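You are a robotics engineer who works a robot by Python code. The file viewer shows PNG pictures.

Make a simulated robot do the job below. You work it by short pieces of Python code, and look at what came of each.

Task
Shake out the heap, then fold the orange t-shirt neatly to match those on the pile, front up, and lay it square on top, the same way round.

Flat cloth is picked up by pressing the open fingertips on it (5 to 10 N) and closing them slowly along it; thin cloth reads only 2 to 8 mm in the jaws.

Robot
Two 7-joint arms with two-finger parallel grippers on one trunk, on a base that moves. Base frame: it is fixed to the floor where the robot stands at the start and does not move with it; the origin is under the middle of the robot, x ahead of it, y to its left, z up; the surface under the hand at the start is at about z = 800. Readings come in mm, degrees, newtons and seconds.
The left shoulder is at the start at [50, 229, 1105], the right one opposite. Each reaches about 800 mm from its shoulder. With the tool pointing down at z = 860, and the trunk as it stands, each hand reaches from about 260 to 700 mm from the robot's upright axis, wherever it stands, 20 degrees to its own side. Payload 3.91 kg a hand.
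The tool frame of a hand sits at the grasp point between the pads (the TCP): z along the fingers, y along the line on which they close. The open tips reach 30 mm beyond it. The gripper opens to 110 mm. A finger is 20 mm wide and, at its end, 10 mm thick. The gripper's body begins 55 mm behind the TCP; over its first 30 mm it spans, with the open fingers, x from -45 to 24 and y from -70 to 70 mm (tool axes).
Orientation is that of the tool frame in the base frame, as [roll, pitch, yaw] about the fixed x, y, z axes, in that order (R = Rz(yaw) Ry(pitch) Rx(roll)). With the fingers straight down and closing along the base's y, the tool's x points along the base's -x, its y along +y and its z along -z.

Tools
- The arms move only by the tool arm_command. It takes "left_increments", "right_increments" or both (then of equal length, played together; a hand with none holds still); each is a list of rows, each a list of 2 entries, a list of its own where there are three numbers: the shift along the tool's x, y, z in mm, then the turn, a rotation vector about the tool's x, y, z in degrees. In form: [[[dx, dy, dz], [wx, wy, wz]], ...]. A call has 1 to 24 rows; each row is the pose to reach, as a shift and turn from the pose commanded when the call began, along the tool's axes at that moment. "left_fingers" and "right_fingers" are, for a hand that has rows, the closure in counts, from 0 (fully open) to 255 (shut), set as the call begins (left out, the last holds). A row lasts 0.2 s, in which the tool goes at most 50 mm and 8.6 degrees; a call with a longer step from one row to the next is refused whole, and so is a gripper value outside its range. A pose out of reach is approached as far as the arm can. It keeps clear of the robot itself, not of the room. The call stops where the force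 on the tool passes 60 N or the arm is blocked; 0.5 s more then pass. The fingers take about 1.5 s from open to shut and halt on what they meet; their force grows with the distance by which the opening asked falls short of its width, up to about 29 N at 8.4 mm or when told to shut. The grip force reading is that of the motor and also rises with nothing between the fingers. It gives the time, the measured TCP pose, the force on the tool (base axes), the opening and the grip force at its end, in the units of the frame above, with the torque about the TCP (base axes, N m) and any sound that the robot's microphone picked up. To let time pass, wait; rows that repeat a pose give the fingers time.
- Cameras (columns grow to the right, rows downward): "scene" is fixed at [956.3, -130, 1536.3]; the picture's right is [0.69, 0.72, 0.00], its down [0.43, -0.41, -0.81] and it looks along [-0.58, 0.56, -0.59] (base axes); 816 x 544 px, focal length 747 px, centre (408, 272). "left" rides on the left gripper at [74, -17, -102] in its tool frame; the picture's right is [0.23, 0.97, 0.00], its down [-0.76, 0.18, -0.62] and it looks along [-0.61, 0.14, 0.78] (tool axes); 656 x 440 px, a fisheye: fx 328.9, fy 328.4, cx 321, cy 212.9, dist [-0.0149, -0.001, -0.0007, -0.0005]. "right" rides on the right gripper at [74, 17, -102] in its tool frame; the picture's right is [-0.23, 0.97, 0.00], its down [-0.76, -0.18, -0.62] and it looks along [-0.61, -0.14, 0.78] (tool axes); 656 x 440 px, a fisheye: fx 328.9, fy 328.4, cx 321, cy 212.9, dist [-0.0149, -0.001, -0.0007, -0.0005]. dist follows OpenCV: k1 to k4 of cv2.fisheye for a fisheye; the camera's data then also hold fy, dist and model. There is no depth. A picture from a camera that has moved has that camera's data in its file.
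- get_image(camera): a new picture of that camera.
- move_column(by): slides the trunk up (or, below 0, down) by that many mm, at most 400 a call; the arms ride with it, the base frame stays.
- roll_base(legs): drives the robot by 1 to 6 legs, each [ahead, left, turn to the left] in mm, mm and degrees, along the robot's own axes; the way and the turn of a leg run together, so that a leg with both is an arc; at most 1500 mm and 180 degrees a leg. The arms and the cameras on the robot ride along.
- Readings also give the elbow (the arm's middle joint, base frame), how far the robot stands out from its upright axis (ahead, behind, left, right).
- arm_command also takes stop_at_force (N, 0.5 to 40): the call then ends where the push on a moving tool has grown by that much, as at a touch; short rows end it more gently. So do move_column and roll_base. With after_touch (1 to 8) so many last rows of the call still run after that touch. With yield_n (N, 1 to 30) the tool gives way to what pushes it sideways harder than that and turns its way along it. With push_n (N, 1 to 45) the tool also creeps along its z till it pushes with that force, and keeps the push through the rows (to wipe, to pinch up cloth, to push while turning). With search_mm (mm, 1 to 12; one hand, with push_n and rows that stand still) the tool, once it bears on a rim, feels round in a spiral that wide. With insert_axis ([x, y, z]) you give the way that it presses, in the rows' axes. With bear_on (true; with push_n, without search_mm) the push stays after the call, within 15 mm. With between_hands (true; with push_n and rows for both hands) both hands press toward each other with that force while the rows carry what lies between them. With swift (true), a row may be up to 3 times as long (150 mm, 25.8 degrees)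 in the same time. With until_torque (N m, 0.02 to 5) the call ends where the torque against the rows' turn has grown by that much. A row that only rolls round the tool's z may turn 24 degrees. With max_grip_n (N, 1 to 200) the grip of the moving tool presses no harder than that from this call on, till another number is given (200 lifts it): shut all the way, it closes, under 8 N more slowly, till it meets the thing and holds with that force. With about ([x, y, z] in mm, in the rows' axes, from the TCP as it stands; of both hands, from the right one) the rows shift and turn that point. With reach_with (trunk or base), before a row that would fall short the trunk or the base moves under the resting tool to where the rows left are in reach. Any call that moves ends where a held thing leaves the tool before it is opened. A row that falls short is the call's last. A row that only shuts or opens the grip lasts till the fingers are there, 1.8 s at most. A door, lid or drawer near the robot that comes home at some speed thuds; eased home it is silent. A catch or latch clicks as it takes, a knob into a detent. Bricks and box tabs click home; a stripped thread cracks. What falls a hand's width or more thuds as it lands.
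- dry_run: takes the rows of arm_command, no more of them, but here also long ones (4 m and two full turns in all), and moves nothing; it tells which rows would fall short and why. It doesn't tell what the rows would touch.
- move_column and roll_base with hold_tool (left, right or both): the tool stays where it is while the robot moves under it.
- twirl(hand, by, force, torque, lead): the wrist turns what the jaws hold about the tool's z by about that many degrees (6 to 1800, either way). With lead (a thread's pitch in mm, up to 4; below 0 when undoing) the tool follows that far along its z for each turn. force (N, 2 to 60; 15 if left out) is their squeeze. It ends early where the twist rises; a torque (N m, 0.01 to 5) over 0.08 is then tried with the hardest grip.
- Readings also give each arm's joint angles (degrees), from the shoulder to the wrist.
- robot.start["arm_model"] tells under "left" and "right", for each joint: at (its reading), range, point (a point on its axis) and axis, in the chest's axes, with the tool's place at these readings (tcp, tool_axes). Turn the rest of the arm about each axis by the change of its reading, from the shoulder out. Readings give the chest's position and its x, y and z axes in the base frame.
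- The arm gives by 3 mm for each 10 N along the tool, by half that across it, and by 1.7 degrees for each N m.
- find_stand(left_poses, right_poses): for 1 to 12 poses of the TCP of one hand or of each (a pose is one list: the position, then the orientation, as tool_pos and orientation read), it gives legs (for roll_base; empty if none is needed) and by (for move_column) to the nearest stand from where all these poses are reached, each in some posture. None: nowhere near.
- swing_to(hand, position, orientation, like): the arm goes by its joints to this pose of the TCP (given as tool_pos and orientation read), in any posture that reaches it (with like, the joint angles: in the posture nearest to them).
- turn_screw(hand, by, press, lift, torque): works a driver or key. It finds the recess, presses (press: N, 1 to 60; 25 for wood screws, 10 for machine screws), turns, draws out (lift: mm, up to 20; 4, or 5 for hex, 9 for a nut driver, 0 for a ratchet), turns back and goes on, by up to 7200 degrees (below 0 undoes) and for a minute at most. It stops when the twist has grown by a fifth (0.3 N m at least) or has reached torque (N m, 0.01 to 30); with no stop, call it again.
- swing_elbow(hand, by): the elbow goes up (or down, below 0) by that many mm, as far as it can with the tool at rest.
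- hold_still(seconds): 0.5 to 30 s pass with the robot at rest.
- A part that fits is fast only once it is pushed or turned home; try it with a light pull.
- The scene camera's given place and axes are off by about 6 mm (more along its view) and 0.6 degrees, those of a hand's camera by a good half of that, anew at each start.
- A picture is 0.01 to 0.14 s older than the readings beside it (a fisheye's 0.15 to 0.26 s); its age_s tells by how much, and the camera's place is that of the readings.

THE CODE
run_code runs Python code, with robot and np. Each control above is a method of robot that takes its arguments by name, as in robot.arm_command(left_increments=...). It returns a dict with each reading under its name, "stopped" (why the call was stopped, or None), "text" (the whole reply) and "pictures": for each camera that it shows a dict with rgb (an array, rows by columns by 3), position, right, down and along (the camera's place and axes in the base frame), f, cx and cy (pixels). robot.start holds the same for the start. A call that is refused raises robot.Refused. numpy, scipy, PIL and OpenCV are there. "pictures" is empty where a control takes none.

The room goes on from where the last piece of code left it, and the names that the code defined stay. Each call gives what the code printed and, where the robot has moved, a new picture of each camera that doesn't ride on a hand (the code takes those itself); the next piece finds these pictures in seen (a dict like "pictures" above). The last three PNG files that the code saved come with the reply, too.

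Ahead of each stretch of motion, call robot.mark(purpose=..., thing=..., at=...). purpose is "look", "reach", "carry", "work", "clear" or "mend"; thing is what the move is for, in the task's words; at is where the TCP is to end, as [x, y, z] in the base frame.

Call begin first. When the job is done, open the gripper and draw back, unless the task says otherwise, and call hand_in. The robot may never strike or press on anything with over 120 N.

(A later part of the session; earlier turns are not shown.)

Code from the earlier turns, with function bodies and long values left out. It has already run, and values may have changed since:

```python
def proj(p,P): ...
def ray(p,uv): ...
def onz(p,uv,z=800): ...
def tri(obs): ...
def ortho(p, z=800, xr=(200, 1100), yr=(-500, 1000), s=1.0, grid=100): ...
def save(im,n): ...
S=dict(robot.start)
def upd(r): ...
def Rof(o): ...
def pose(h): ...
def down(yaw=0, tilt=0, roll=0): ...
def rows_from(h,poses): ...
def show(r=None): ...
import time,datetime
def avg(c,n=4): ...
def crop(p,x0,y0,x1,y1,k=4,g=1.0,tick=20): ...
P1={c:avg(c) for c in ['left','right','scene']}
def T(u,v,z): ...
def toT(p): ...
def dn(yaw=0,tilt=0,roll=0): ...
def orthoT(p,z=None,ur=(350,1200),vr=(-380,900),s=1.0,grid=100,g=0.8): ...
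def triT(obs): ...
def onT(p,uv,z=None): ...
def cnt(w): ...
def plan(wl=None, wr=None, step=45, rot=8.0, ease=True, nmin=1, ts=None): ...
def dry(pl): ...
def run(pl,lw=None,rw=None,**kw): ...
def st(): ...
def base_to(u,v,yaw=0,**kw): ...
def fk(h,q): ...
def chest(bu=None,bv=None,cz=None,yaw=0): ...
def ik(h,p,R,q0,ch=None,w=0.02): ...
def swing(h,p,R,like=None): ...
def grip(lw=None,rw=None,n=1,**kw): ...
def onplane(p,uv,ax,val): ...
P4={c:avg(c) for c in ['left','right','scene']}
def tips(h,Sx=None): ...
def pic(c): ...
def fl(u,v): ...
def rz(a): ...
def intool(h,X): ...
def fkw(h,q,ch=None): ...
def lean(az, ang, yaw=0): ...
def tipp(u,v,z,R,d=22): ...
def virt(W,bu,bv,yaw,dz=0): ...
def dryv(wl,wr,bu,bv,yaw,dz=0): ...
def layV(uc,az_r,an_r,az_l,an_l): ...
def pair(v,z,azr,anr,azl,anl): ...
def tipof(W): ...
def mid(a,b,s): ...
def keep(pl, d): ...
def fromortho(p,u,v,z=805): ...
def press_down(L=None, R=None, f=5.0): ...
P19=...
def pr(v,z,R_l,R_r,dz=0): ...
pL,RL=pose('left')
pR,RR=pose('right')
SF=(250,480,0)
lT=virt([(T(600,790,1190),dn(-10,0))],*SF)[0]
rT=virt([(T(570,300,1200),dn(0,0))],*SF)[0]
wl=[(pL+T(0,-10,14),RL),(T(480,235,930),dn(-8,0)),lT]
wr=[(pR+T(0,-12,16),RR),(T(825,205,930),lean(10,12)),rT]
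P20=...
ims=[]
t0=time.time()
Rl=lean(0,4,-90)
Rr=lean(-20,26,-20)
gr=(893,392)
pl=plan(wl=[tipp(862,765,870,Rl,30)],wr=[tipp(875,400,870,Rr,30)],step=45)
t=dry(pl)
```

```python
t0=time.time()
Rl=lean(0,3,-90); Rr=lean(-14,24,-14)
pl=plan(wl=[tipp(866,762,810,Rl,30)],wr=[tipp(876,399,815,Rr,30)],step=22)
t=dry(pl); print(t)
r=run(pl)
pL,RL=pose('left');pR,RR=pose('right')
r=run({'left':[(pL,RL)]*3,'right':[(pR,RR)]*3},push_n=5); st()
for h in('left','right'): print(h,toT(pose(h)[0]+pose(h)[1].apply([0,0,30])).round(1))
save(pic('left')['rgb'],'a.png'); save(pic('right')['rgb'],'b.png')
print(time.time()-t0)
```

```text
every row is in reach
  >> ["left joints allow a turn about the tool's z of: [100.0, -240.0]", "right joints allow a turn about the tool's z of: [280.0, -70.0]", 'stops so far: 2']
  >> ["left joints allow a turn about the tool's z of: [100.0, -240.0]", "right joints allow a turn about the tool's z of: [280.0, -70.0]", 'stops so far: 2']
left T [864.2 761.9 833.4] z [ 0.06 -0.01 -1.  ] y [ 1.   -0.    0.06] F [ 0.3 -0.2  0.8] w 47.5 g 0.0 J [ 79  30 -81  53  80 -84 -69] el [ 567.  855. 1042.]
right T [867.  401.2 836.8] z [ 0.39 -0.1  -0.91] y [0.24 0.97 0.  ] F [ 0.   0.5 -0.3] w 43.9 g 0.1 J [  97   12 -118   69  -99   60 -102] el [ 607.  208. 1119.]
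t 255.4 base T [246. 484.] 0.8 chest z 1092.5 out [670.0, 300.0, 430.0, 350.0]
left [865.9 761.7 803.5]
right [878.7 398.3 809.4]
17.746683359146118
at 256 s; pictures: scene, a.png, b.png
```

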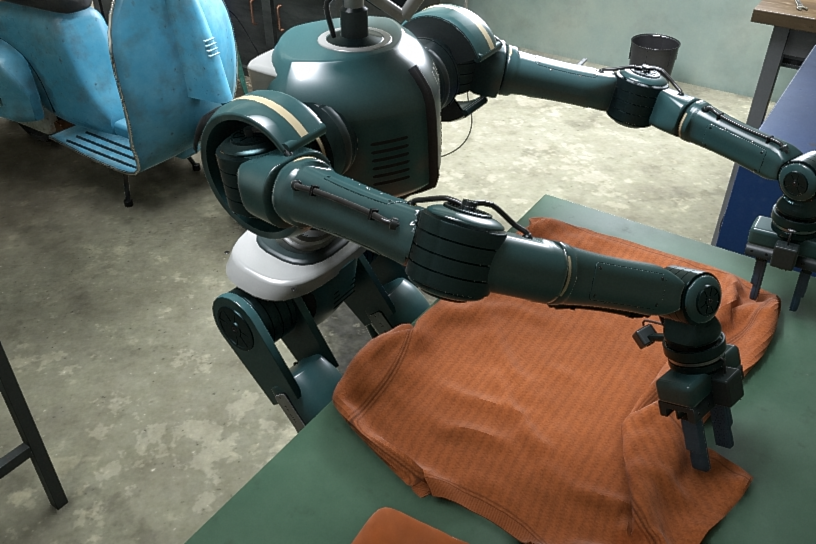

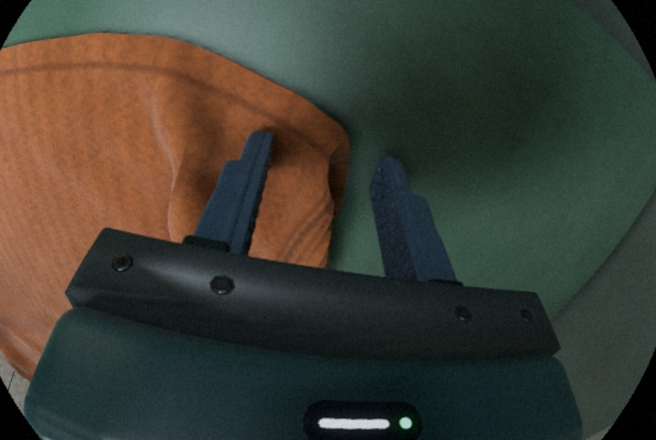

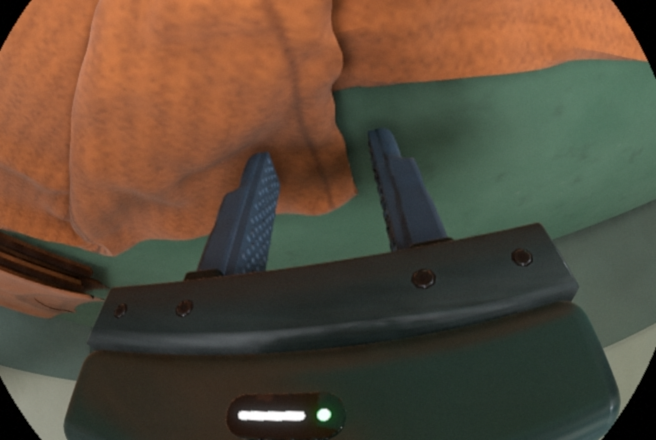

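```python
t0=time.time()
pL,RL=pose('left');pR,RR=pose('right')
r=run({'left':[(pL-[0,0,3],RL)],'right':[(pR-[0,0,3.5],RR)]}); st()
r=grip(lw=0,rw=0); st()
save(pic('left')['rgb'],'a.png'); save(pic('right')['rgb'],'b.png')
print(time.time()-t0)
```

```text
>> ["left joints allow a turn about the tool's z of: [100.0, -240.0]", "right joints allow a turn about the tool's z of: [280.0, -70.0]", 'stops so far: 2']
left T [864.4 761.5 832.8] z [ 0.06 -0.01 -1.  ] y [ 1.   -0.    0.06] F [0.1 0.2 3.4] w 47.5 g 0.0 J [ 79  30 -81  53  80 -84 -69] el [ 568.  853. 1042.]
right T [867.7 401.6 834.6] z [ 0.39 -0.1  -0.91] y [0.24 0.97 0.  ] F [-0.1  0.6  2.8] w 43.9 g 0.1 J [  96   12 -118   69  -99   60 -102] el [ 608.  209. 1117.]
t 256.1 base T [246. 484.] 0.8 chest z 1092.6 out [670.0, 300.0, 430.0, 350.0]
left T [863.9 761.7 831.7] z [ 0.06 -0.   -1.  ] y [ 1.   -0.01  0.06] F [-0.   0.4  2.4] w 2.5 g 29.3 J [ 79  30 -81  53  79 -84 -69] el [ 568.  854. 1041.]
right T [866.9 401.7 835.1] z [ 0.4  -0.1  -0.91] y [ 0.24  0.97 -0.  ] F [-0.5 -0.3  3.4] w 3.4 g 29.3 J [  96   12 -118   69  -99   60 -101] el [ 608.  210. 1117.]
t 257.5 base T [246. 484.] 0.8 chest z 1092.4 out [670.0, 300.0, 430.0, 350.0]
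23.76139187812805
at 258 s; pictures: scene, a.png, b.png
```

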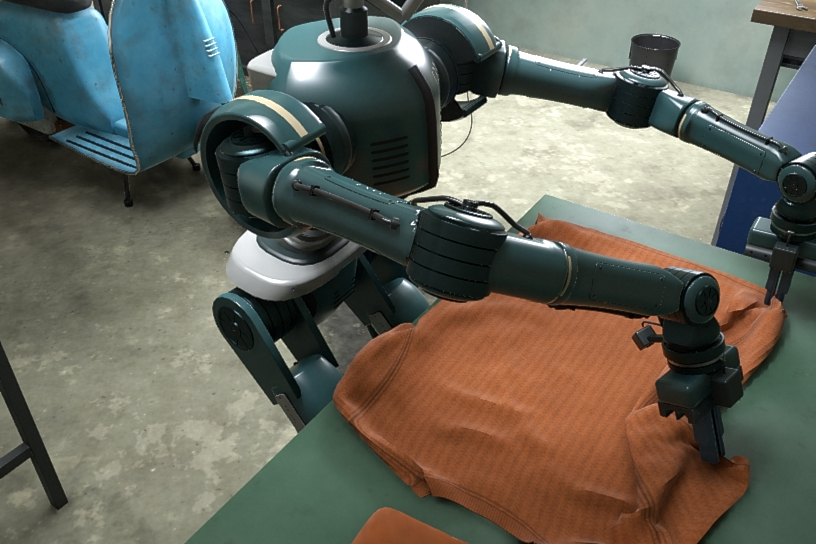

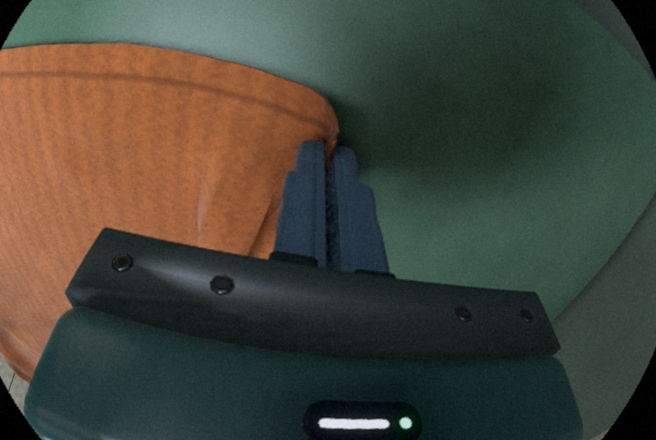

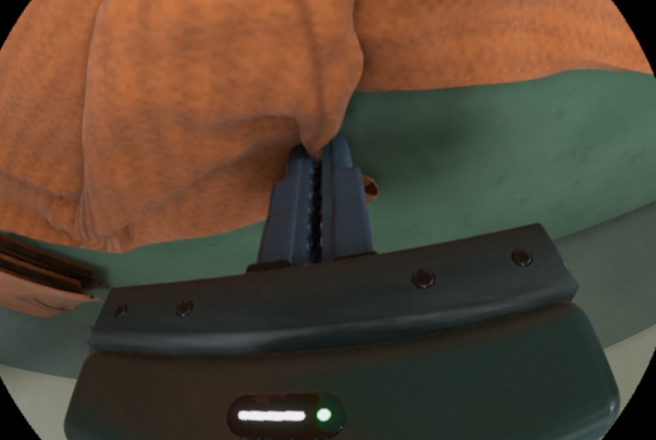

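```python
t0=time.time()
wl=[tipp(852,765,835,dn(-90),30),tipp(805,770,860,dn(-90),30),tipp(768,775,850,lean(0,18,-90),30),tipp(752,777,832,lean(0,30,-90),30)]
wr=[tipp(862,385,880,lean(-10,16,-40),30),tipp(792,350,945,lean(0,5,-80),30),tipp(700,333,915,lean(0,12,-110),30),tipp(655,327,850,lean(0,20,-122),30)]
robot.mark(purpose='work',thing='fold the far side of the t-shirt',at=wr[-1][0].tolist())
pl=plan(wl=wl,wr=wr,step=24,rot=7)
t=dry(pl); print(len(pl['left']),t)
if 'every' in t:
    r=run(pl); st()
    P22={c:avg(c,1) for c in ['scene','left','right']}
    save(P22['left']['rgb'],'a.png'); save(P22['right']['rgb'],'b.png')
    save(orthoT(P22['scene'],z=808,ur=(380,950),vr=(100,900),s=1.4,grid=50,g=0.6),'c.png')
print(time.time()-t0)
```

```text
20 every row is in reach
  >> ["left joints allow a turn about the tool's z of: [140.0, -290.0]", "right joints allow a turn about the tool's z of: [140.0, -210.0]", 'stops so far: 2']
left T [737.4 776.6 857.4] z [ 0.5   0.   -0.87] y [ 0.87 -0.    0.5 ] F [0.4 0.  0.2] w 2.5 g 29.1 J [ 71  66 -81 116  55 -67 -35] el [ 431.  988. 1047.]
right T [644.8 326.2 876. ] z [ 0.34  0.01 -0.94] y [ 0.8  -0.53  0.28] F [-0.1  0.8  0.3] w 3.2 g 28.6 J [ 111   44 -122  131 -110   66   33] el [ 525.   52. 1168.]
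t 262.1 base T [246. 484.] 0.8 chest z 1092.6 out [520.0, 300.0, 570.0, 500.0]
64.91609859466553
at 262 s; pictures: scene, a.png, b.png, c.png
```

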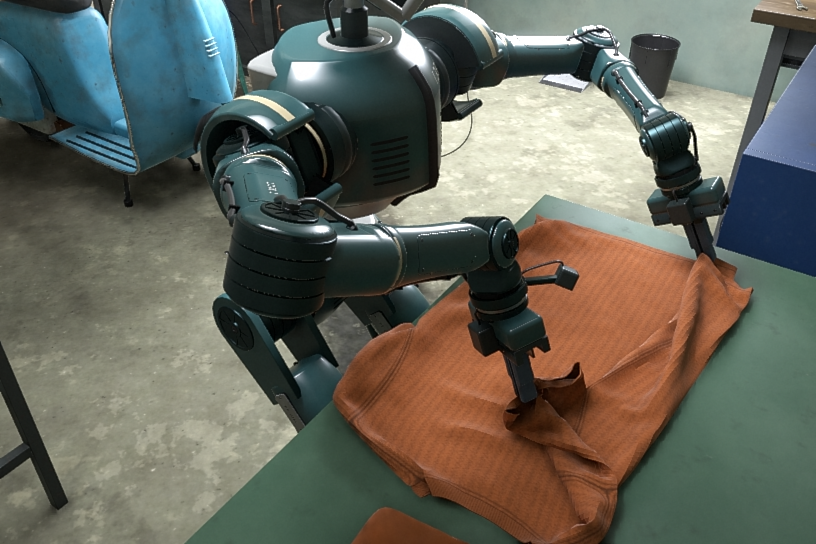

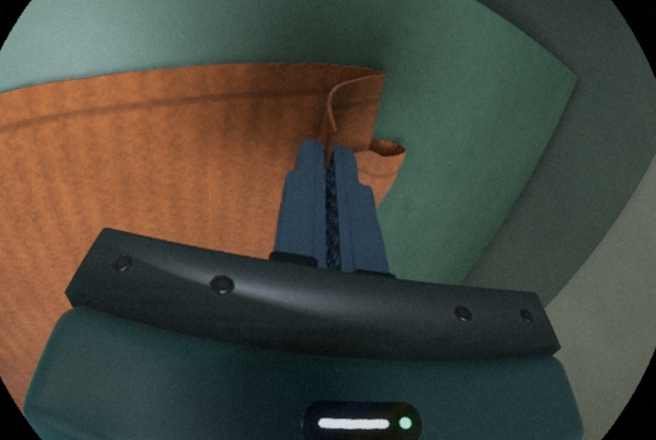

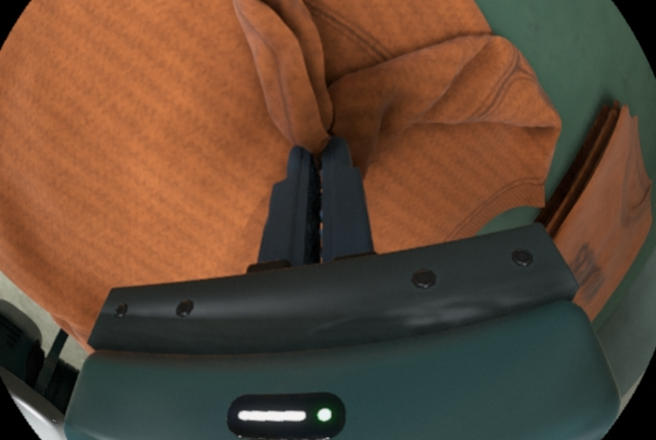

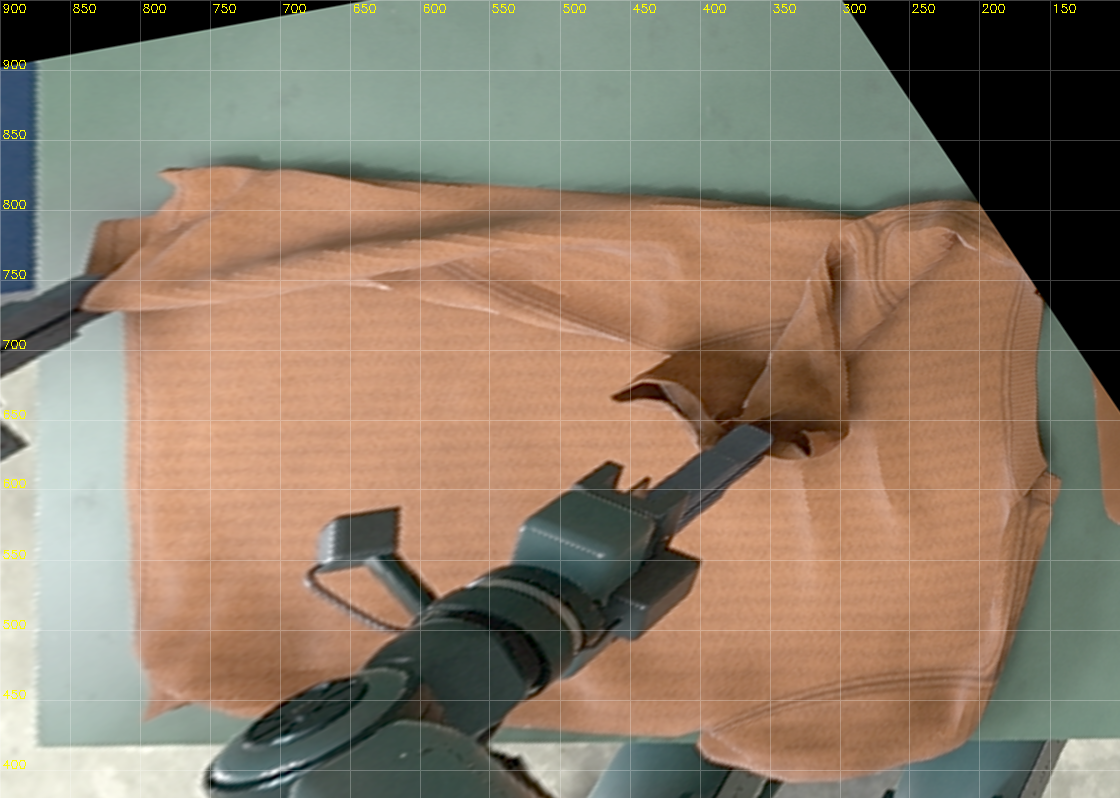

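```python
t0=time.time()
wl=[tipp(725,781,835,lean(0,32,-90),30),tipp(700,783,822,lean(0,38,-90),30)]
wr=[tipp(650,322,842,lean(0,24,-122),30),tipp(648,318,826,lean(0,30,-122),30)]
pl=plan(wl=wl,wr=wr,step=16,rot=7)
t=dry(pl); print(len(pl['left']),t)
if 'every' in t:
    r=run(pl); st()
    P22={c:avg(c,1) for c in ['scene','left','right']}
    save(P22['left']['rgb'],'a.png'); save(P22['right']['rgb'],'b.png')
    save(orthoT(P22['scene'],z=808,ur=(380,950),vr=(100,900),s=1.4,grid=50,g=0.6),'c.png')
print(time.time()-t0)
```

```text
5 every row is in reach
  >> ["left joints allow a turn about the tool's z of: [150.0, -200.0]", "right joints allow a turn about the tool's z of: [180.0, -230.0]", 'stops so far: 2']
left T [681.4 782.4 844.7] z [ 0.62 -0.   -0.79] y [0.79 0.01 0.62] F [ 0.3 -0.1  0.3] w 2.5 g 28.8 J [ 63  76 -83 130  38 -60 -23] el [ 375. 1010. 1054.]
right T [633.4 318.1 852.8] z [ 0.5  -0.   -0.87] y [ 0.74 -0.53  0.42] F [-0.   0.4  0.5] w 3.2 g 29.4 J [ 107   45 -127  138 -133   69   47] el [ 528.   48. 1149.]
t 263.5 base T [246. 484.] 0.8 chest z 1093.2 out [470.0, 300.0, 590.0, 510.0]
24.885541439056396
at 264 s; pictures: scene, a.png, b.png, c.png
```

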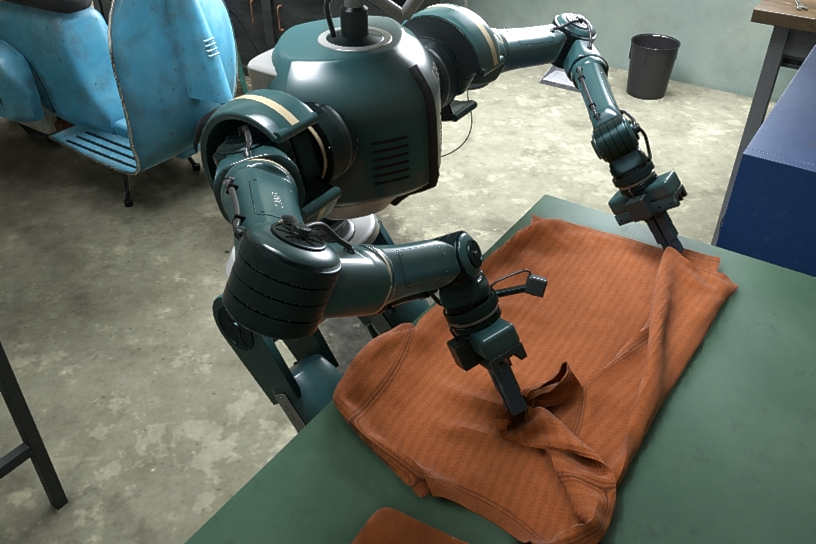

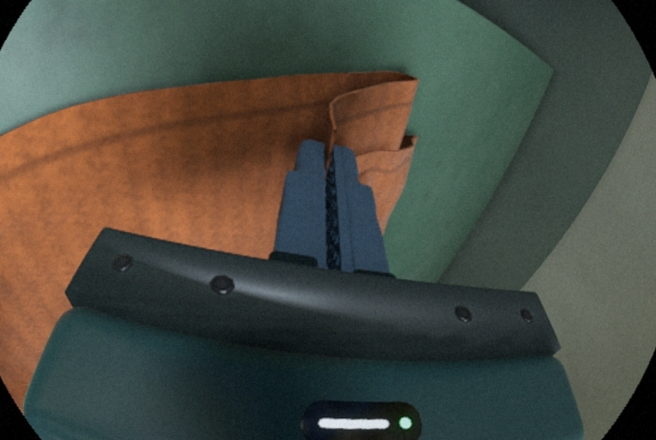

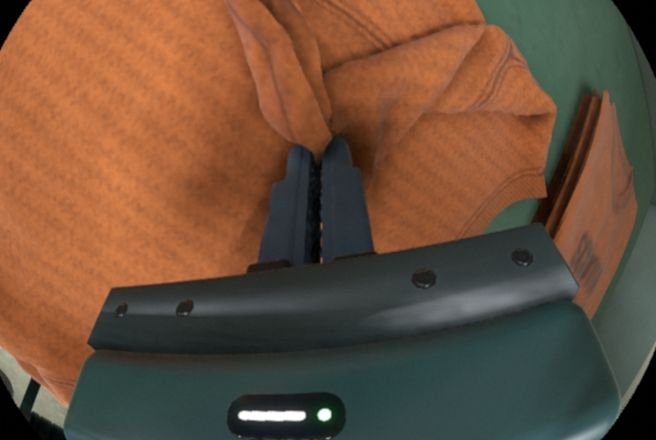

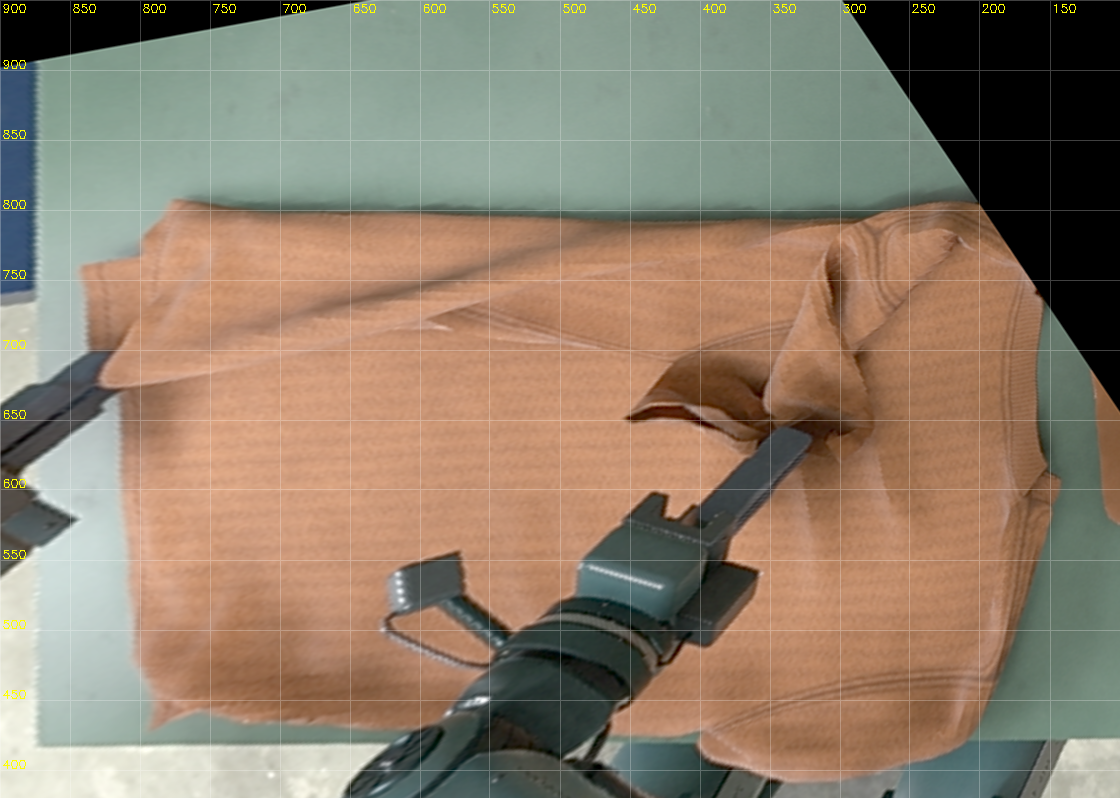

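```python
t0=time.time()
pL,RL=pose('left');pR,RR=pose('right')
r=run({'left':[(pL+T(0,-9,-1),RL),(pL+T(0,-18,-3),RL)],'right':[(pR+T(0,0,-2),RR),(pR+T(0,0,-4),RR)]})
robot.mark(purpose='clear',thing='the far side of the t-shirt',at=T(600,320,950).tolist())
r=grip(lw=26,rw=26)
SN=(115,490,0)
pL,RL=pose('left');pR,RR=pose('right')
lT=virt([(T(430,775,985),dn(-60,0))],*SN)[0]; rT=virt([(T(400,320,985),dn(-20,0))],*SN)[0]
print(toT(lT[0]),toT(rT[0]))
wl=[(pL+T(-22,0,22),RL),(T(630,765,940),lean(0,15,-80)),lT]
wr=[(pR+T(-14,0,26),lean(0,26,-120)),(T(590,318,950),lean(0,8,-80)),rT]
pl=plan(wl=wl,wr=wr,step=40)
t=dry(pl); print(len(pl['left']),t)
if 'every' in t:
    r=run(pl)
    robot.mark(purpose='reach',thing='the near sleeve and hem corner of the t-shirt',at=T(400,320,985).tolist())
    r=base_to(*SN); st()
    P23={c:avg(c,2) for c in ['scene','left','right']}
    save(P23['left']['rgb'],'a.png'); save(P23['right']['rgb'],'b.png')
    save(orthoT(P23['scene'],z=808,ur=(330,900),vr=(100,900),s=1.4,grid=50,g=0.6),'c.png')
print(time.time()-t0)
```

```text
>> ["left joints allow a turn about the tool's z of: [160.0, -200.0]", "right joints allow a turn about the tool's z of: [180.0, -230.0]", 'stops so far: 2']
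[556.78479008 773.34266836 985.        ] [533.14050642 317.96815452 985.        ]
16 every row is in reach
  >> ["left joints allow a turn about the tool's z of: [170.0, -170.0]", "right joints allow a turn about the tool's z of: [270.0, -100.0]", 'stops so far: 2']
left T [424.5 774.4 985. ] z [ 0.01  0.   -1.  ] y [0.87 0.5  0.01] F [-0.5  0.   0.2] w 25.6 g 0.0 J [  86   76  -67  133  102 -104   -1] el [ 260. 1013. 1095.]
right T [393.4 319.7 985.7] z [ 0.01 -0.   -1.  ] y [0.35 0.94 0.  ] F [-0.7  0.4 -0.5] w 26.3 g 0.1 J [ 125   52 -106  139  -67   82  -77] el [ 336.   27. 1207.]
t 271.0 base T [116. 488.] -0.4 chest z 1092.7 out [370.0, 300.0, 590.0, 520.0]
53.65132784843445
at 271 s; pictures: scene, a.png, b.png, c.png
```

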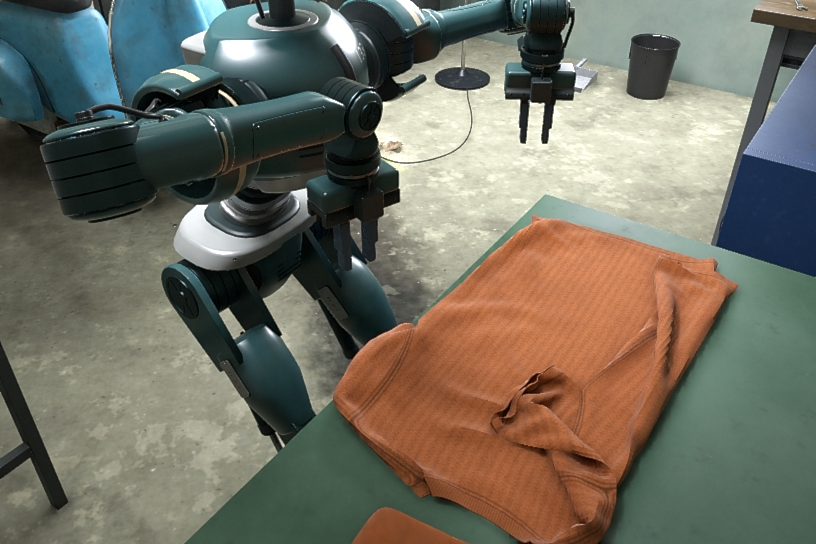

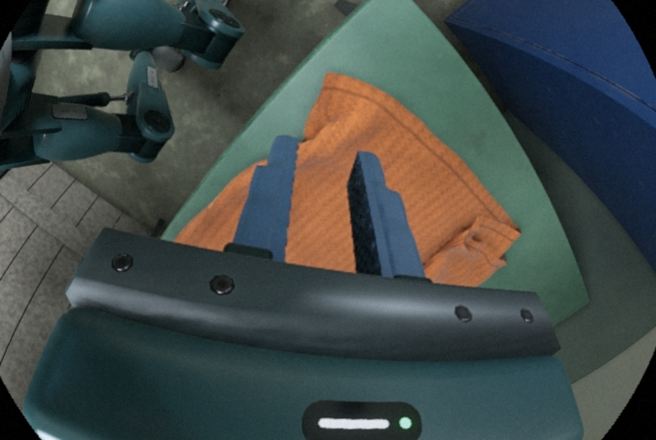

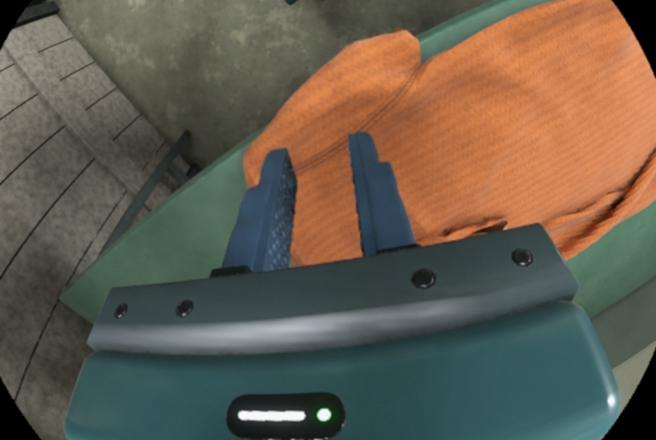

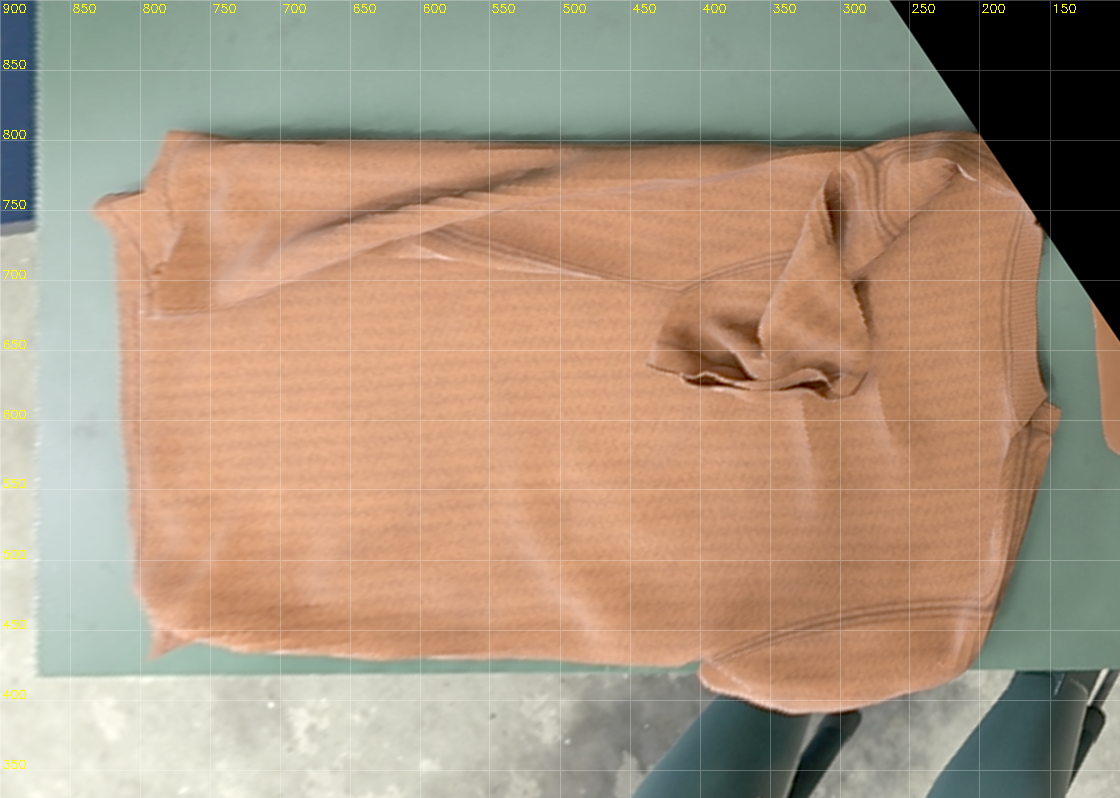

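```python
P23['right']=avg('right',6); P23['left']=avg('left',6)
save(crop(P23['right'],220,0,480,220,4.5,0.9,10),'a.png')
save(crop(P23['left'],230,40,420,200,5,0.9,10),'b.png')
save(crop(P23['scene'],320,300,450,500,5,0.6,10),'c.png')
```

```text
at 271 s; pictures: a.png, b.png, c.png
```

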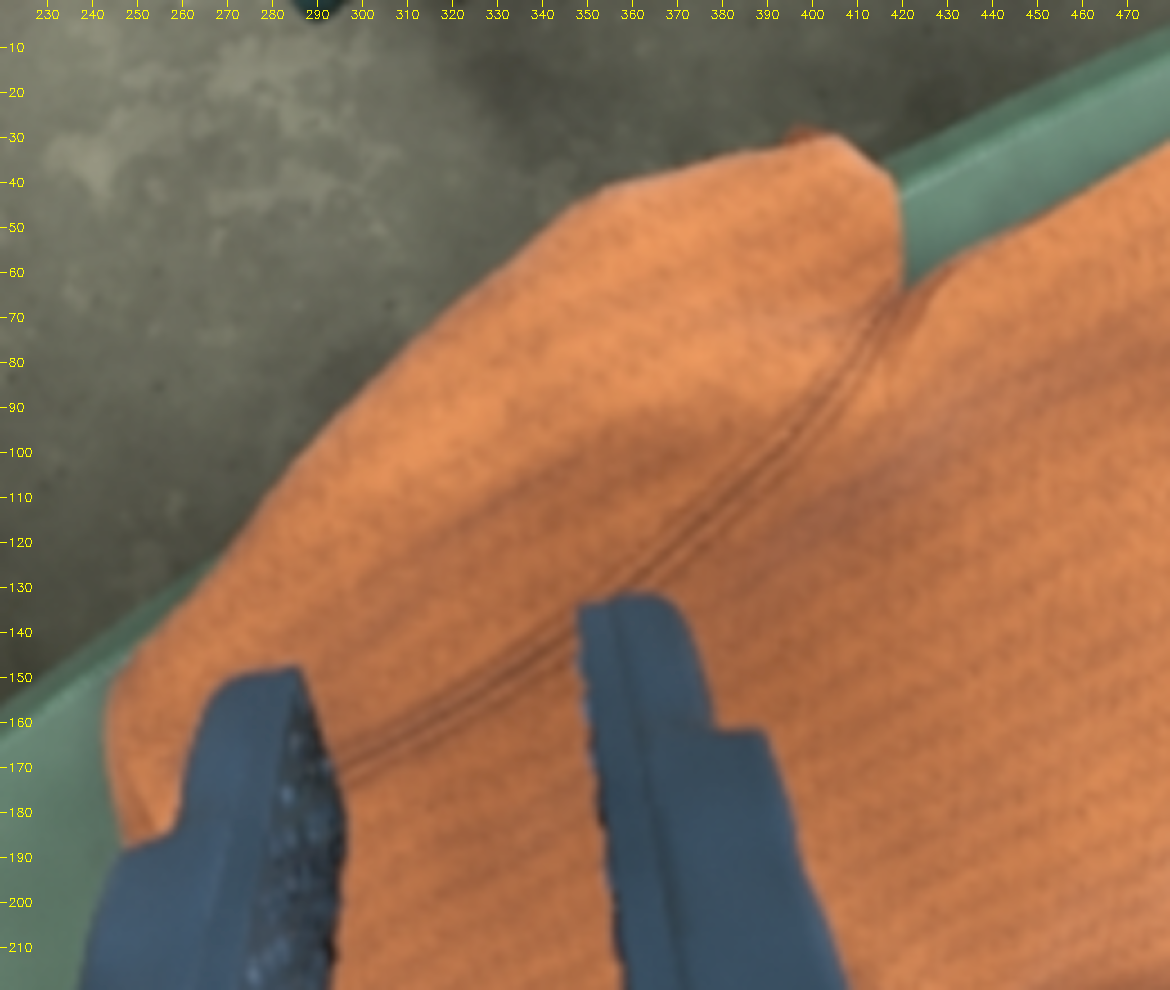

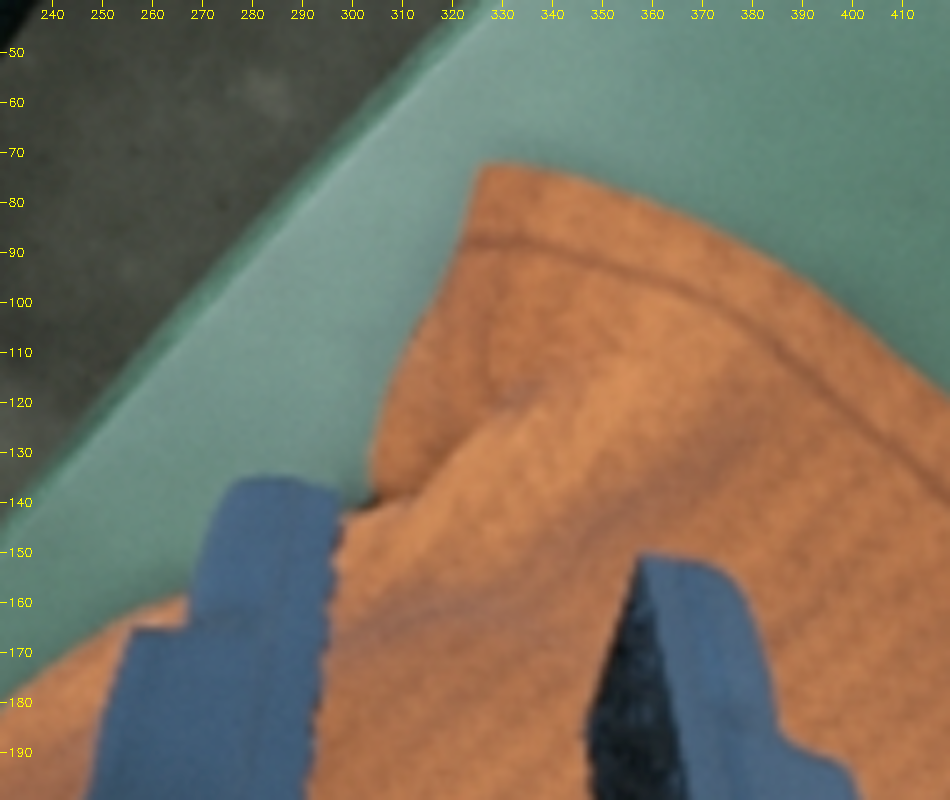

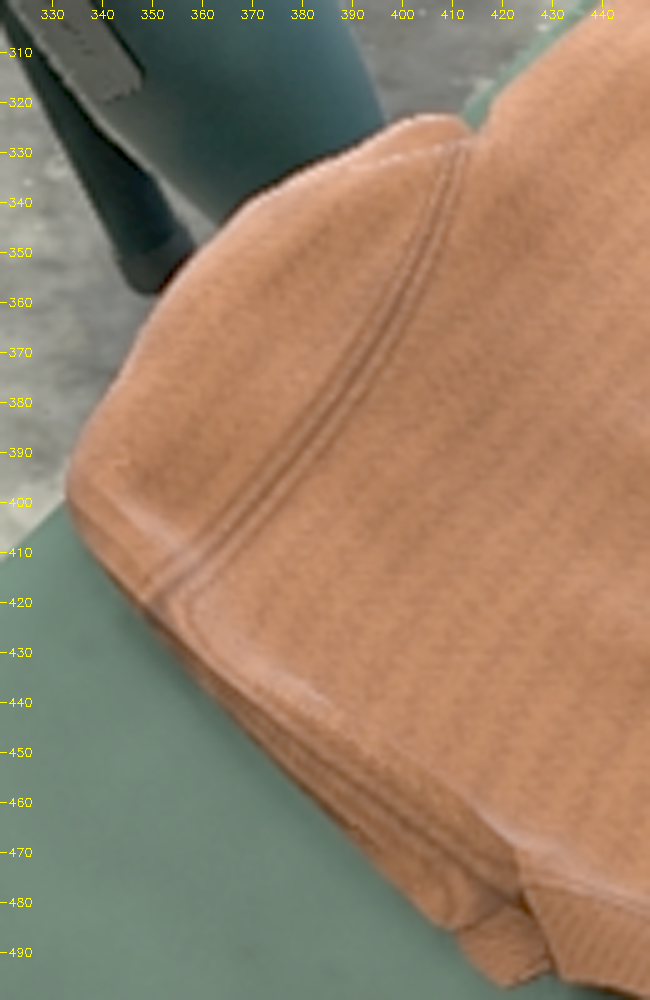

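```python
for uv in [(243,160),(262,130),(290,95),(320,65),(352,42),(405,30)]: print(uv,[onT(P23['right'],uv,z) for z in(810,830)])
print(triT([(P23['right'],(243,157)),(P23['scene'],(333,395))]),triT([(P23['right'],(418,66)),(P23['scene'],(412,331))]),triT([(P23['right'],(405,30)),(P23['scene'],(402,323))]))
for uv in [(326,72),(304,138),(380,88)]: print(uv,[onT(P23['left'],uv,z) for z in(803,815)])
print(triT([(P23['left'],(326,72)),(P23['scene'],(533,217))]))
print('table edge',onT(P23['right'],(450,24),800),onT(P23['right'],(230,163),800),onT(P23['left'],(290,85),800))
```

```text
(243, 160) [array([416.7, 213.5, 810. ]), array([410.3, 224.2, 830. ])]
(262, 130) [array([402.5, 249.2, 810. ]), array([397.1, 257.4, 830. ])]
(290, 95) [array([389.7, 290.5, 810. ]), array([385.2, 295.7, 830. ])]
(320, 65) [array([381.5, 327.2, 810. ]), array([377.6, 329.7, 830. ])]
(352, 42) [array([378.6, 360.5, 810. ]), array([375. , 360.6, 830. ])]
(405, 30) [array([391.5, 404.3, 810. ]), array([386.9, 401.3, 830. ])]
(array([415.9, 215.4, 807.8]), array([1.4, 1.1])) (array([427.1, 398.3, 799.5]), array([3. , 1.8])) (array([396.8, 408.3, 792.1]), array([1.9, 1.1]))
(326, 72) [array([425.8, 782.5, 803. ]), array([423.6, 784.5, 815. ])]
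(304, 138) [array([454.8, 721.1, 803. ]), array([451.3, 725.8, 815. ])]
(380, 88) [array([470.5, 805.1, 803. ]), array([466.3, 806.1, 815. ])]
(array([429.9, 784.9, 804.9]), array([5.7, 2.7]))
table edge [407.2 445.7 800. ] [414.6 194.4 800. ] [411.  751.7 800. ]
at 271 s; pictures: none, as the robot has not moved
```

```python
t0=time.time()
Rl=dn(-100); Rr=dn(-74)
robot.mark(purpose='reach',thing='the near sleeve and hem corner of the t-shirt',at=T(411,268,833).tolist())
pl=plan(wl=[tipp(446,765,860,Rl,30),tipp(447,765,806,Rl,30)],wr=[tipp(408,270,865,Rr,30),tipp(411,268,811,Rr,30)],step=30)
t=dry(pl); print(t)
if 'every' in t:
    r=run(pl,lw=46,rw=50); st()
    save(pic('left')['rgb'],'a.png'); save(pic('right')['rgb'],'b.png')
print(time.time()-t0)
```

```text
every row is in reach
  >> ["left joints allow a turn about the tool's z of: [130.0, -210.0]", "right joints allow a turn about the tool's z of: [200.0, -140.0]", 'stops so far: 2']
left T [449.1 765.1 835.6] z [ 0. -0. -1.] y [ 0.98 -0.18  0.  ] F [ 0.2 -0.2  0.5] w 46.4 g 0.2 J [ 66  72 -78 130  78 -86 -43] el [ 271. 1006. 1050.]
right T [411.6 268.6 840.4] z [-0. -0. -1.] y [ 0.96  0.28 -0.  ] F [-0.1  0.3 -0.1] w 50.2 g 0.0 J [ 108   60 -124  138  -98   71  -30] el [ 3.280e+02 -1.000e+00  1.132e+03]
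t 274.9 base T [116. 488.] -0.4 chest z 1092.0 out [400.0, 300.0, 580.0, 560.0]
28.840444326400757
at 275 s; pictures: scene, a.png, b.png
```

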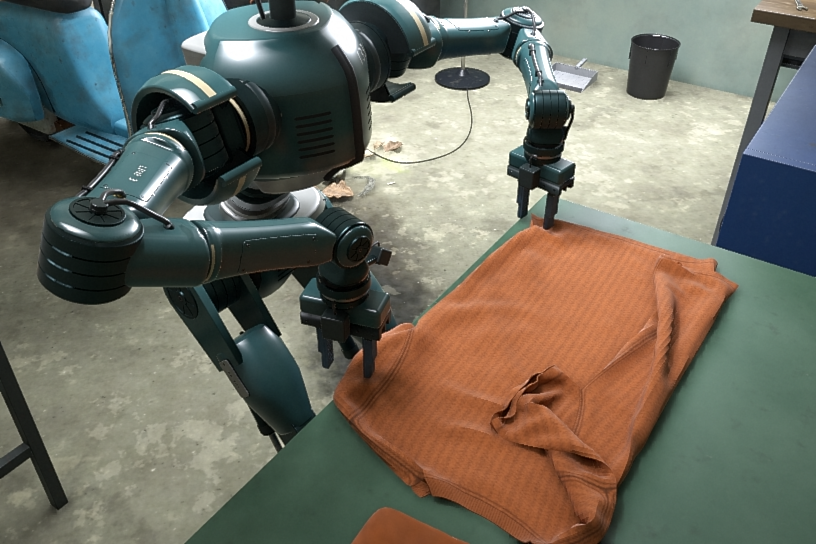

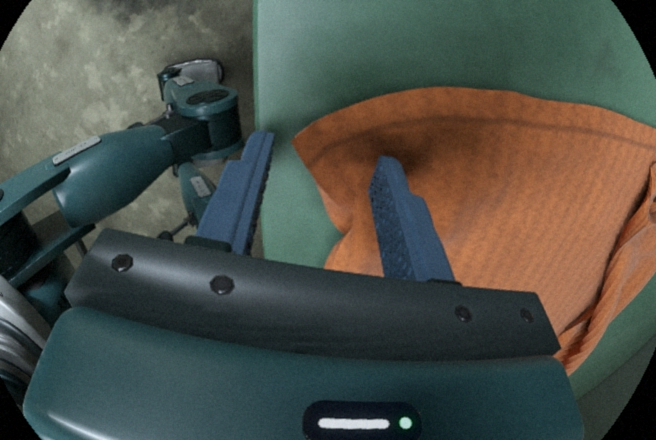

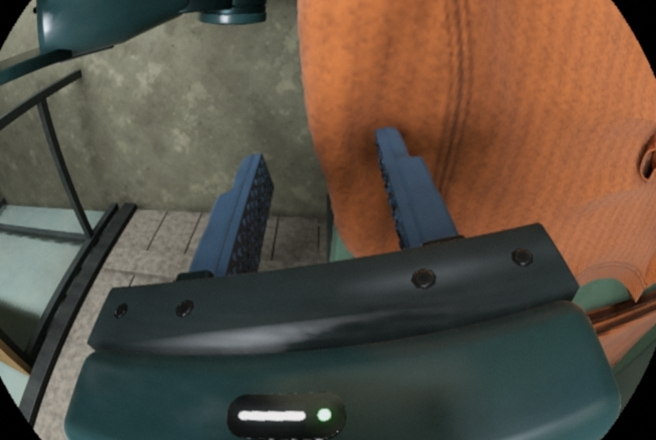

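```python
t0=time.time()
pL,RL=pose('left');pR,RR=pose('right')
r=run({'left':[(pL-[0,0,2],RL),(pL-[0,0,4],RL)],'right':[(pR-[0,0,3],RR),(pR-[0,0,6],RR)]}); st()
fl_,fr_=S['left_force'][2],S['right_force'][2]
pL,RL=pose('left');pR,RR=pose('right')
dl=max(0,(3.5-fl_)/3.3)+fl_*0.3; dr=max(0,(3.5-fr_)/3.3)+fr_*0.3
yl=RL.apply([0,1,0]); yr=RR.apply([0,1,0]); yl[2]=yr[2]=0
r=run({'left':[(pL+yl*s*18-[0,0,dl],RL) for s in(.45,.9,1,1,1)],'right':[(pR+yr*s*18-[0,0,dr],RR) for s in(.45,.9,1,1,1)]},lw=0,rw=0); st()
save(pic('left')['rgb'],'a.png'); save(pic('right')['rgb'],'b.png')
print(time.time()-t0)
```

```text
>> ["left joints allow a turn about the tool's z of: [130.0, -210.0]", "right joints allow a turn about the tool's z of: [200.0, -140.0]", 'stops so far: 2']
left T [449.  765.4 832.4] z [ 0. -0. -1.] y [ 0.98 -0.18  0.  ] F [ 0.2 -0.1  2.3] w 46.4 g 0.1 J [ 66  72 -78 130  77 -86 -43] el [ 271. 1006. 1049.]
right T [412.9 268.9 835.6] z [-0. -0. -1.] y [ 0.96  0.28 -0.  ] F [-0.6  0.2  3. ] w 50.2 g 0.1 J [ 106   60 -125  138  -99   70  -29] el [ 3.30e+02 -1.00e+00  1.13e+03]
t 275.9 base T [116. 488.] -0.4 chest z 1092.1 out [400.0, 300.0, 580.0, 550.0]
  >> ["left joints allow a turn about the tool's z of: [130.0, -210.0]", "right joints allow a turn about the tool's z of: [200.0, -140.0]", 'stops so far: 2']
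left T [467.3 761.8 831.9] z [-0.  0. -1.] y [ 0.98 -0.18 -0.  ] F [-0.1  0.1  3.7] w 2.5 g 28.7 J [ 68  69 -80 126  78 -86 -44] el [ 286.  999. 1048.]
right T [429.5 273.5 834.9] z [ 0. -0. -1.] y [0.96 0.28 0.  ] F [0.3 0.3 5.8] w 2.5 g 29.2 J [ 106   57 -124  134  -98   70  -30] el [ 342.    7. 1132.]
t 277.1 base T [116. 488.] -0.4 chest z 1092.9 out [410.0, 300.0, 580.0, 550.0]
55.09021615982056
at 277 s; pictures: scene, a.png, b.png
```

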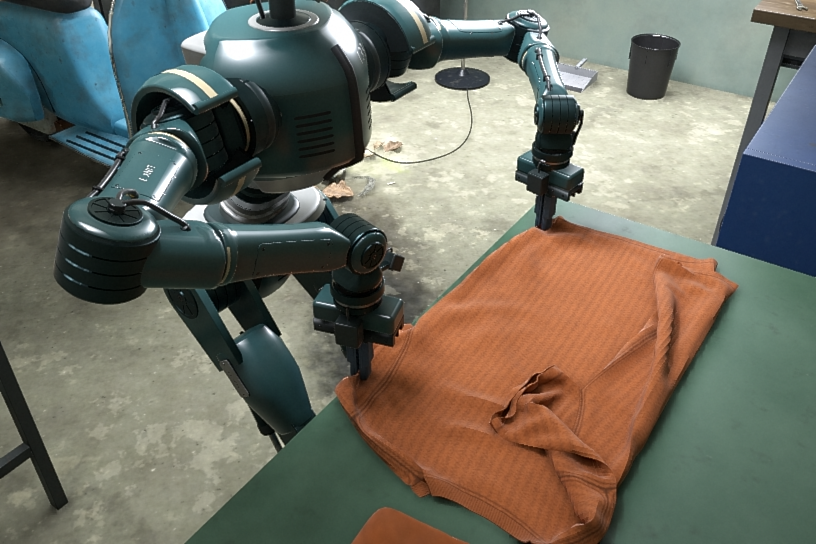

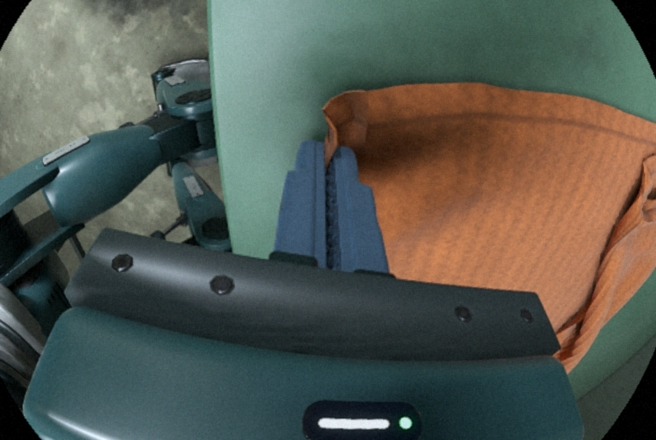

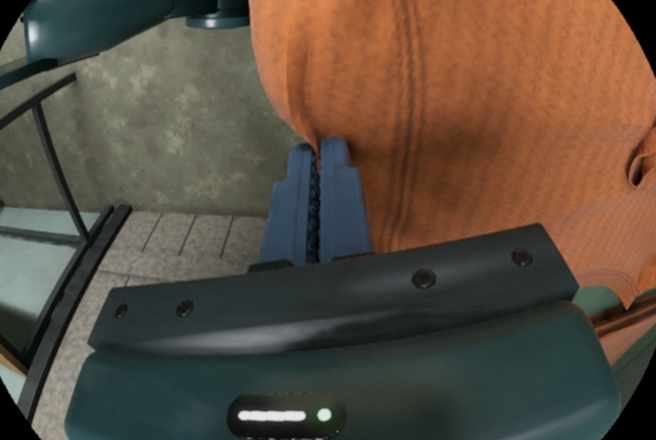

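```python
t0=time.time()
wl=[tipp(484,762,835,dn(-97),30),tipp(533,762,858,dn(-90),30),tipp(572,762,850,lean(180,14,-84),30)]
wr=[tipp(452,273,860,dn(-80),30),tipp(533,273,898,dn(-90),30),tipp(600,273,875,lean(180,14,-102),30)]
robot.mark(purpose='work',thing='fold the near side of the t-shirt',at=T(635,273,860).tolist())
pl=plan(wl=wl,wr=wr,step=20,rot=7)
t=dry(pl); print(len(pl['left']),t)
if 'every' in t:
    r=run(pl); st()
    P24={c:avg(c,1) for c in ['scene','left','right']}
    save(P24['left']['rgb'],'a.png'); save(P24['right']['rgb'],'b.png')
    save(crop(P24['scene'],380,190,760,544,3,0.6),'c.png')
print(time.time()-t0)
```

```text
13 every row is in reach
  >> ["left joints allow a turn about the tool's z of: [120.0, -210.0]", "right joints allow a turn about the tool's z of: [220.0, -130.0]", 'stops so far: 2']
left T [578.7 762.2 877.7] z [-0.24 -0.   -0.97] y [ 0.96  0.11 -0.24] F [-0.1  0.1  0.1] w 2.5 g 29.3 J [  76   49  -76   89   90 -104  -43] el [ 380.  936. 1046.]
right T [607.5 272.2 901.6] z [-0.24  0.   -0.97] y [ 0.95 -0.21 -0.24] F [-0.2  0.5 -0.1] w 2.5 g 28.6 J [ 104   36 -113   81  -67   88  -38] el [ 420.   93. 1148.]
t 280.5 base T [116. 488.] -0.4 chest z 1093.3 out [600.0, 300.0, 520.0, 470.0]
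97.98347592353821
at 281 s; pictures: scene, a.png, b.png, c.png
```

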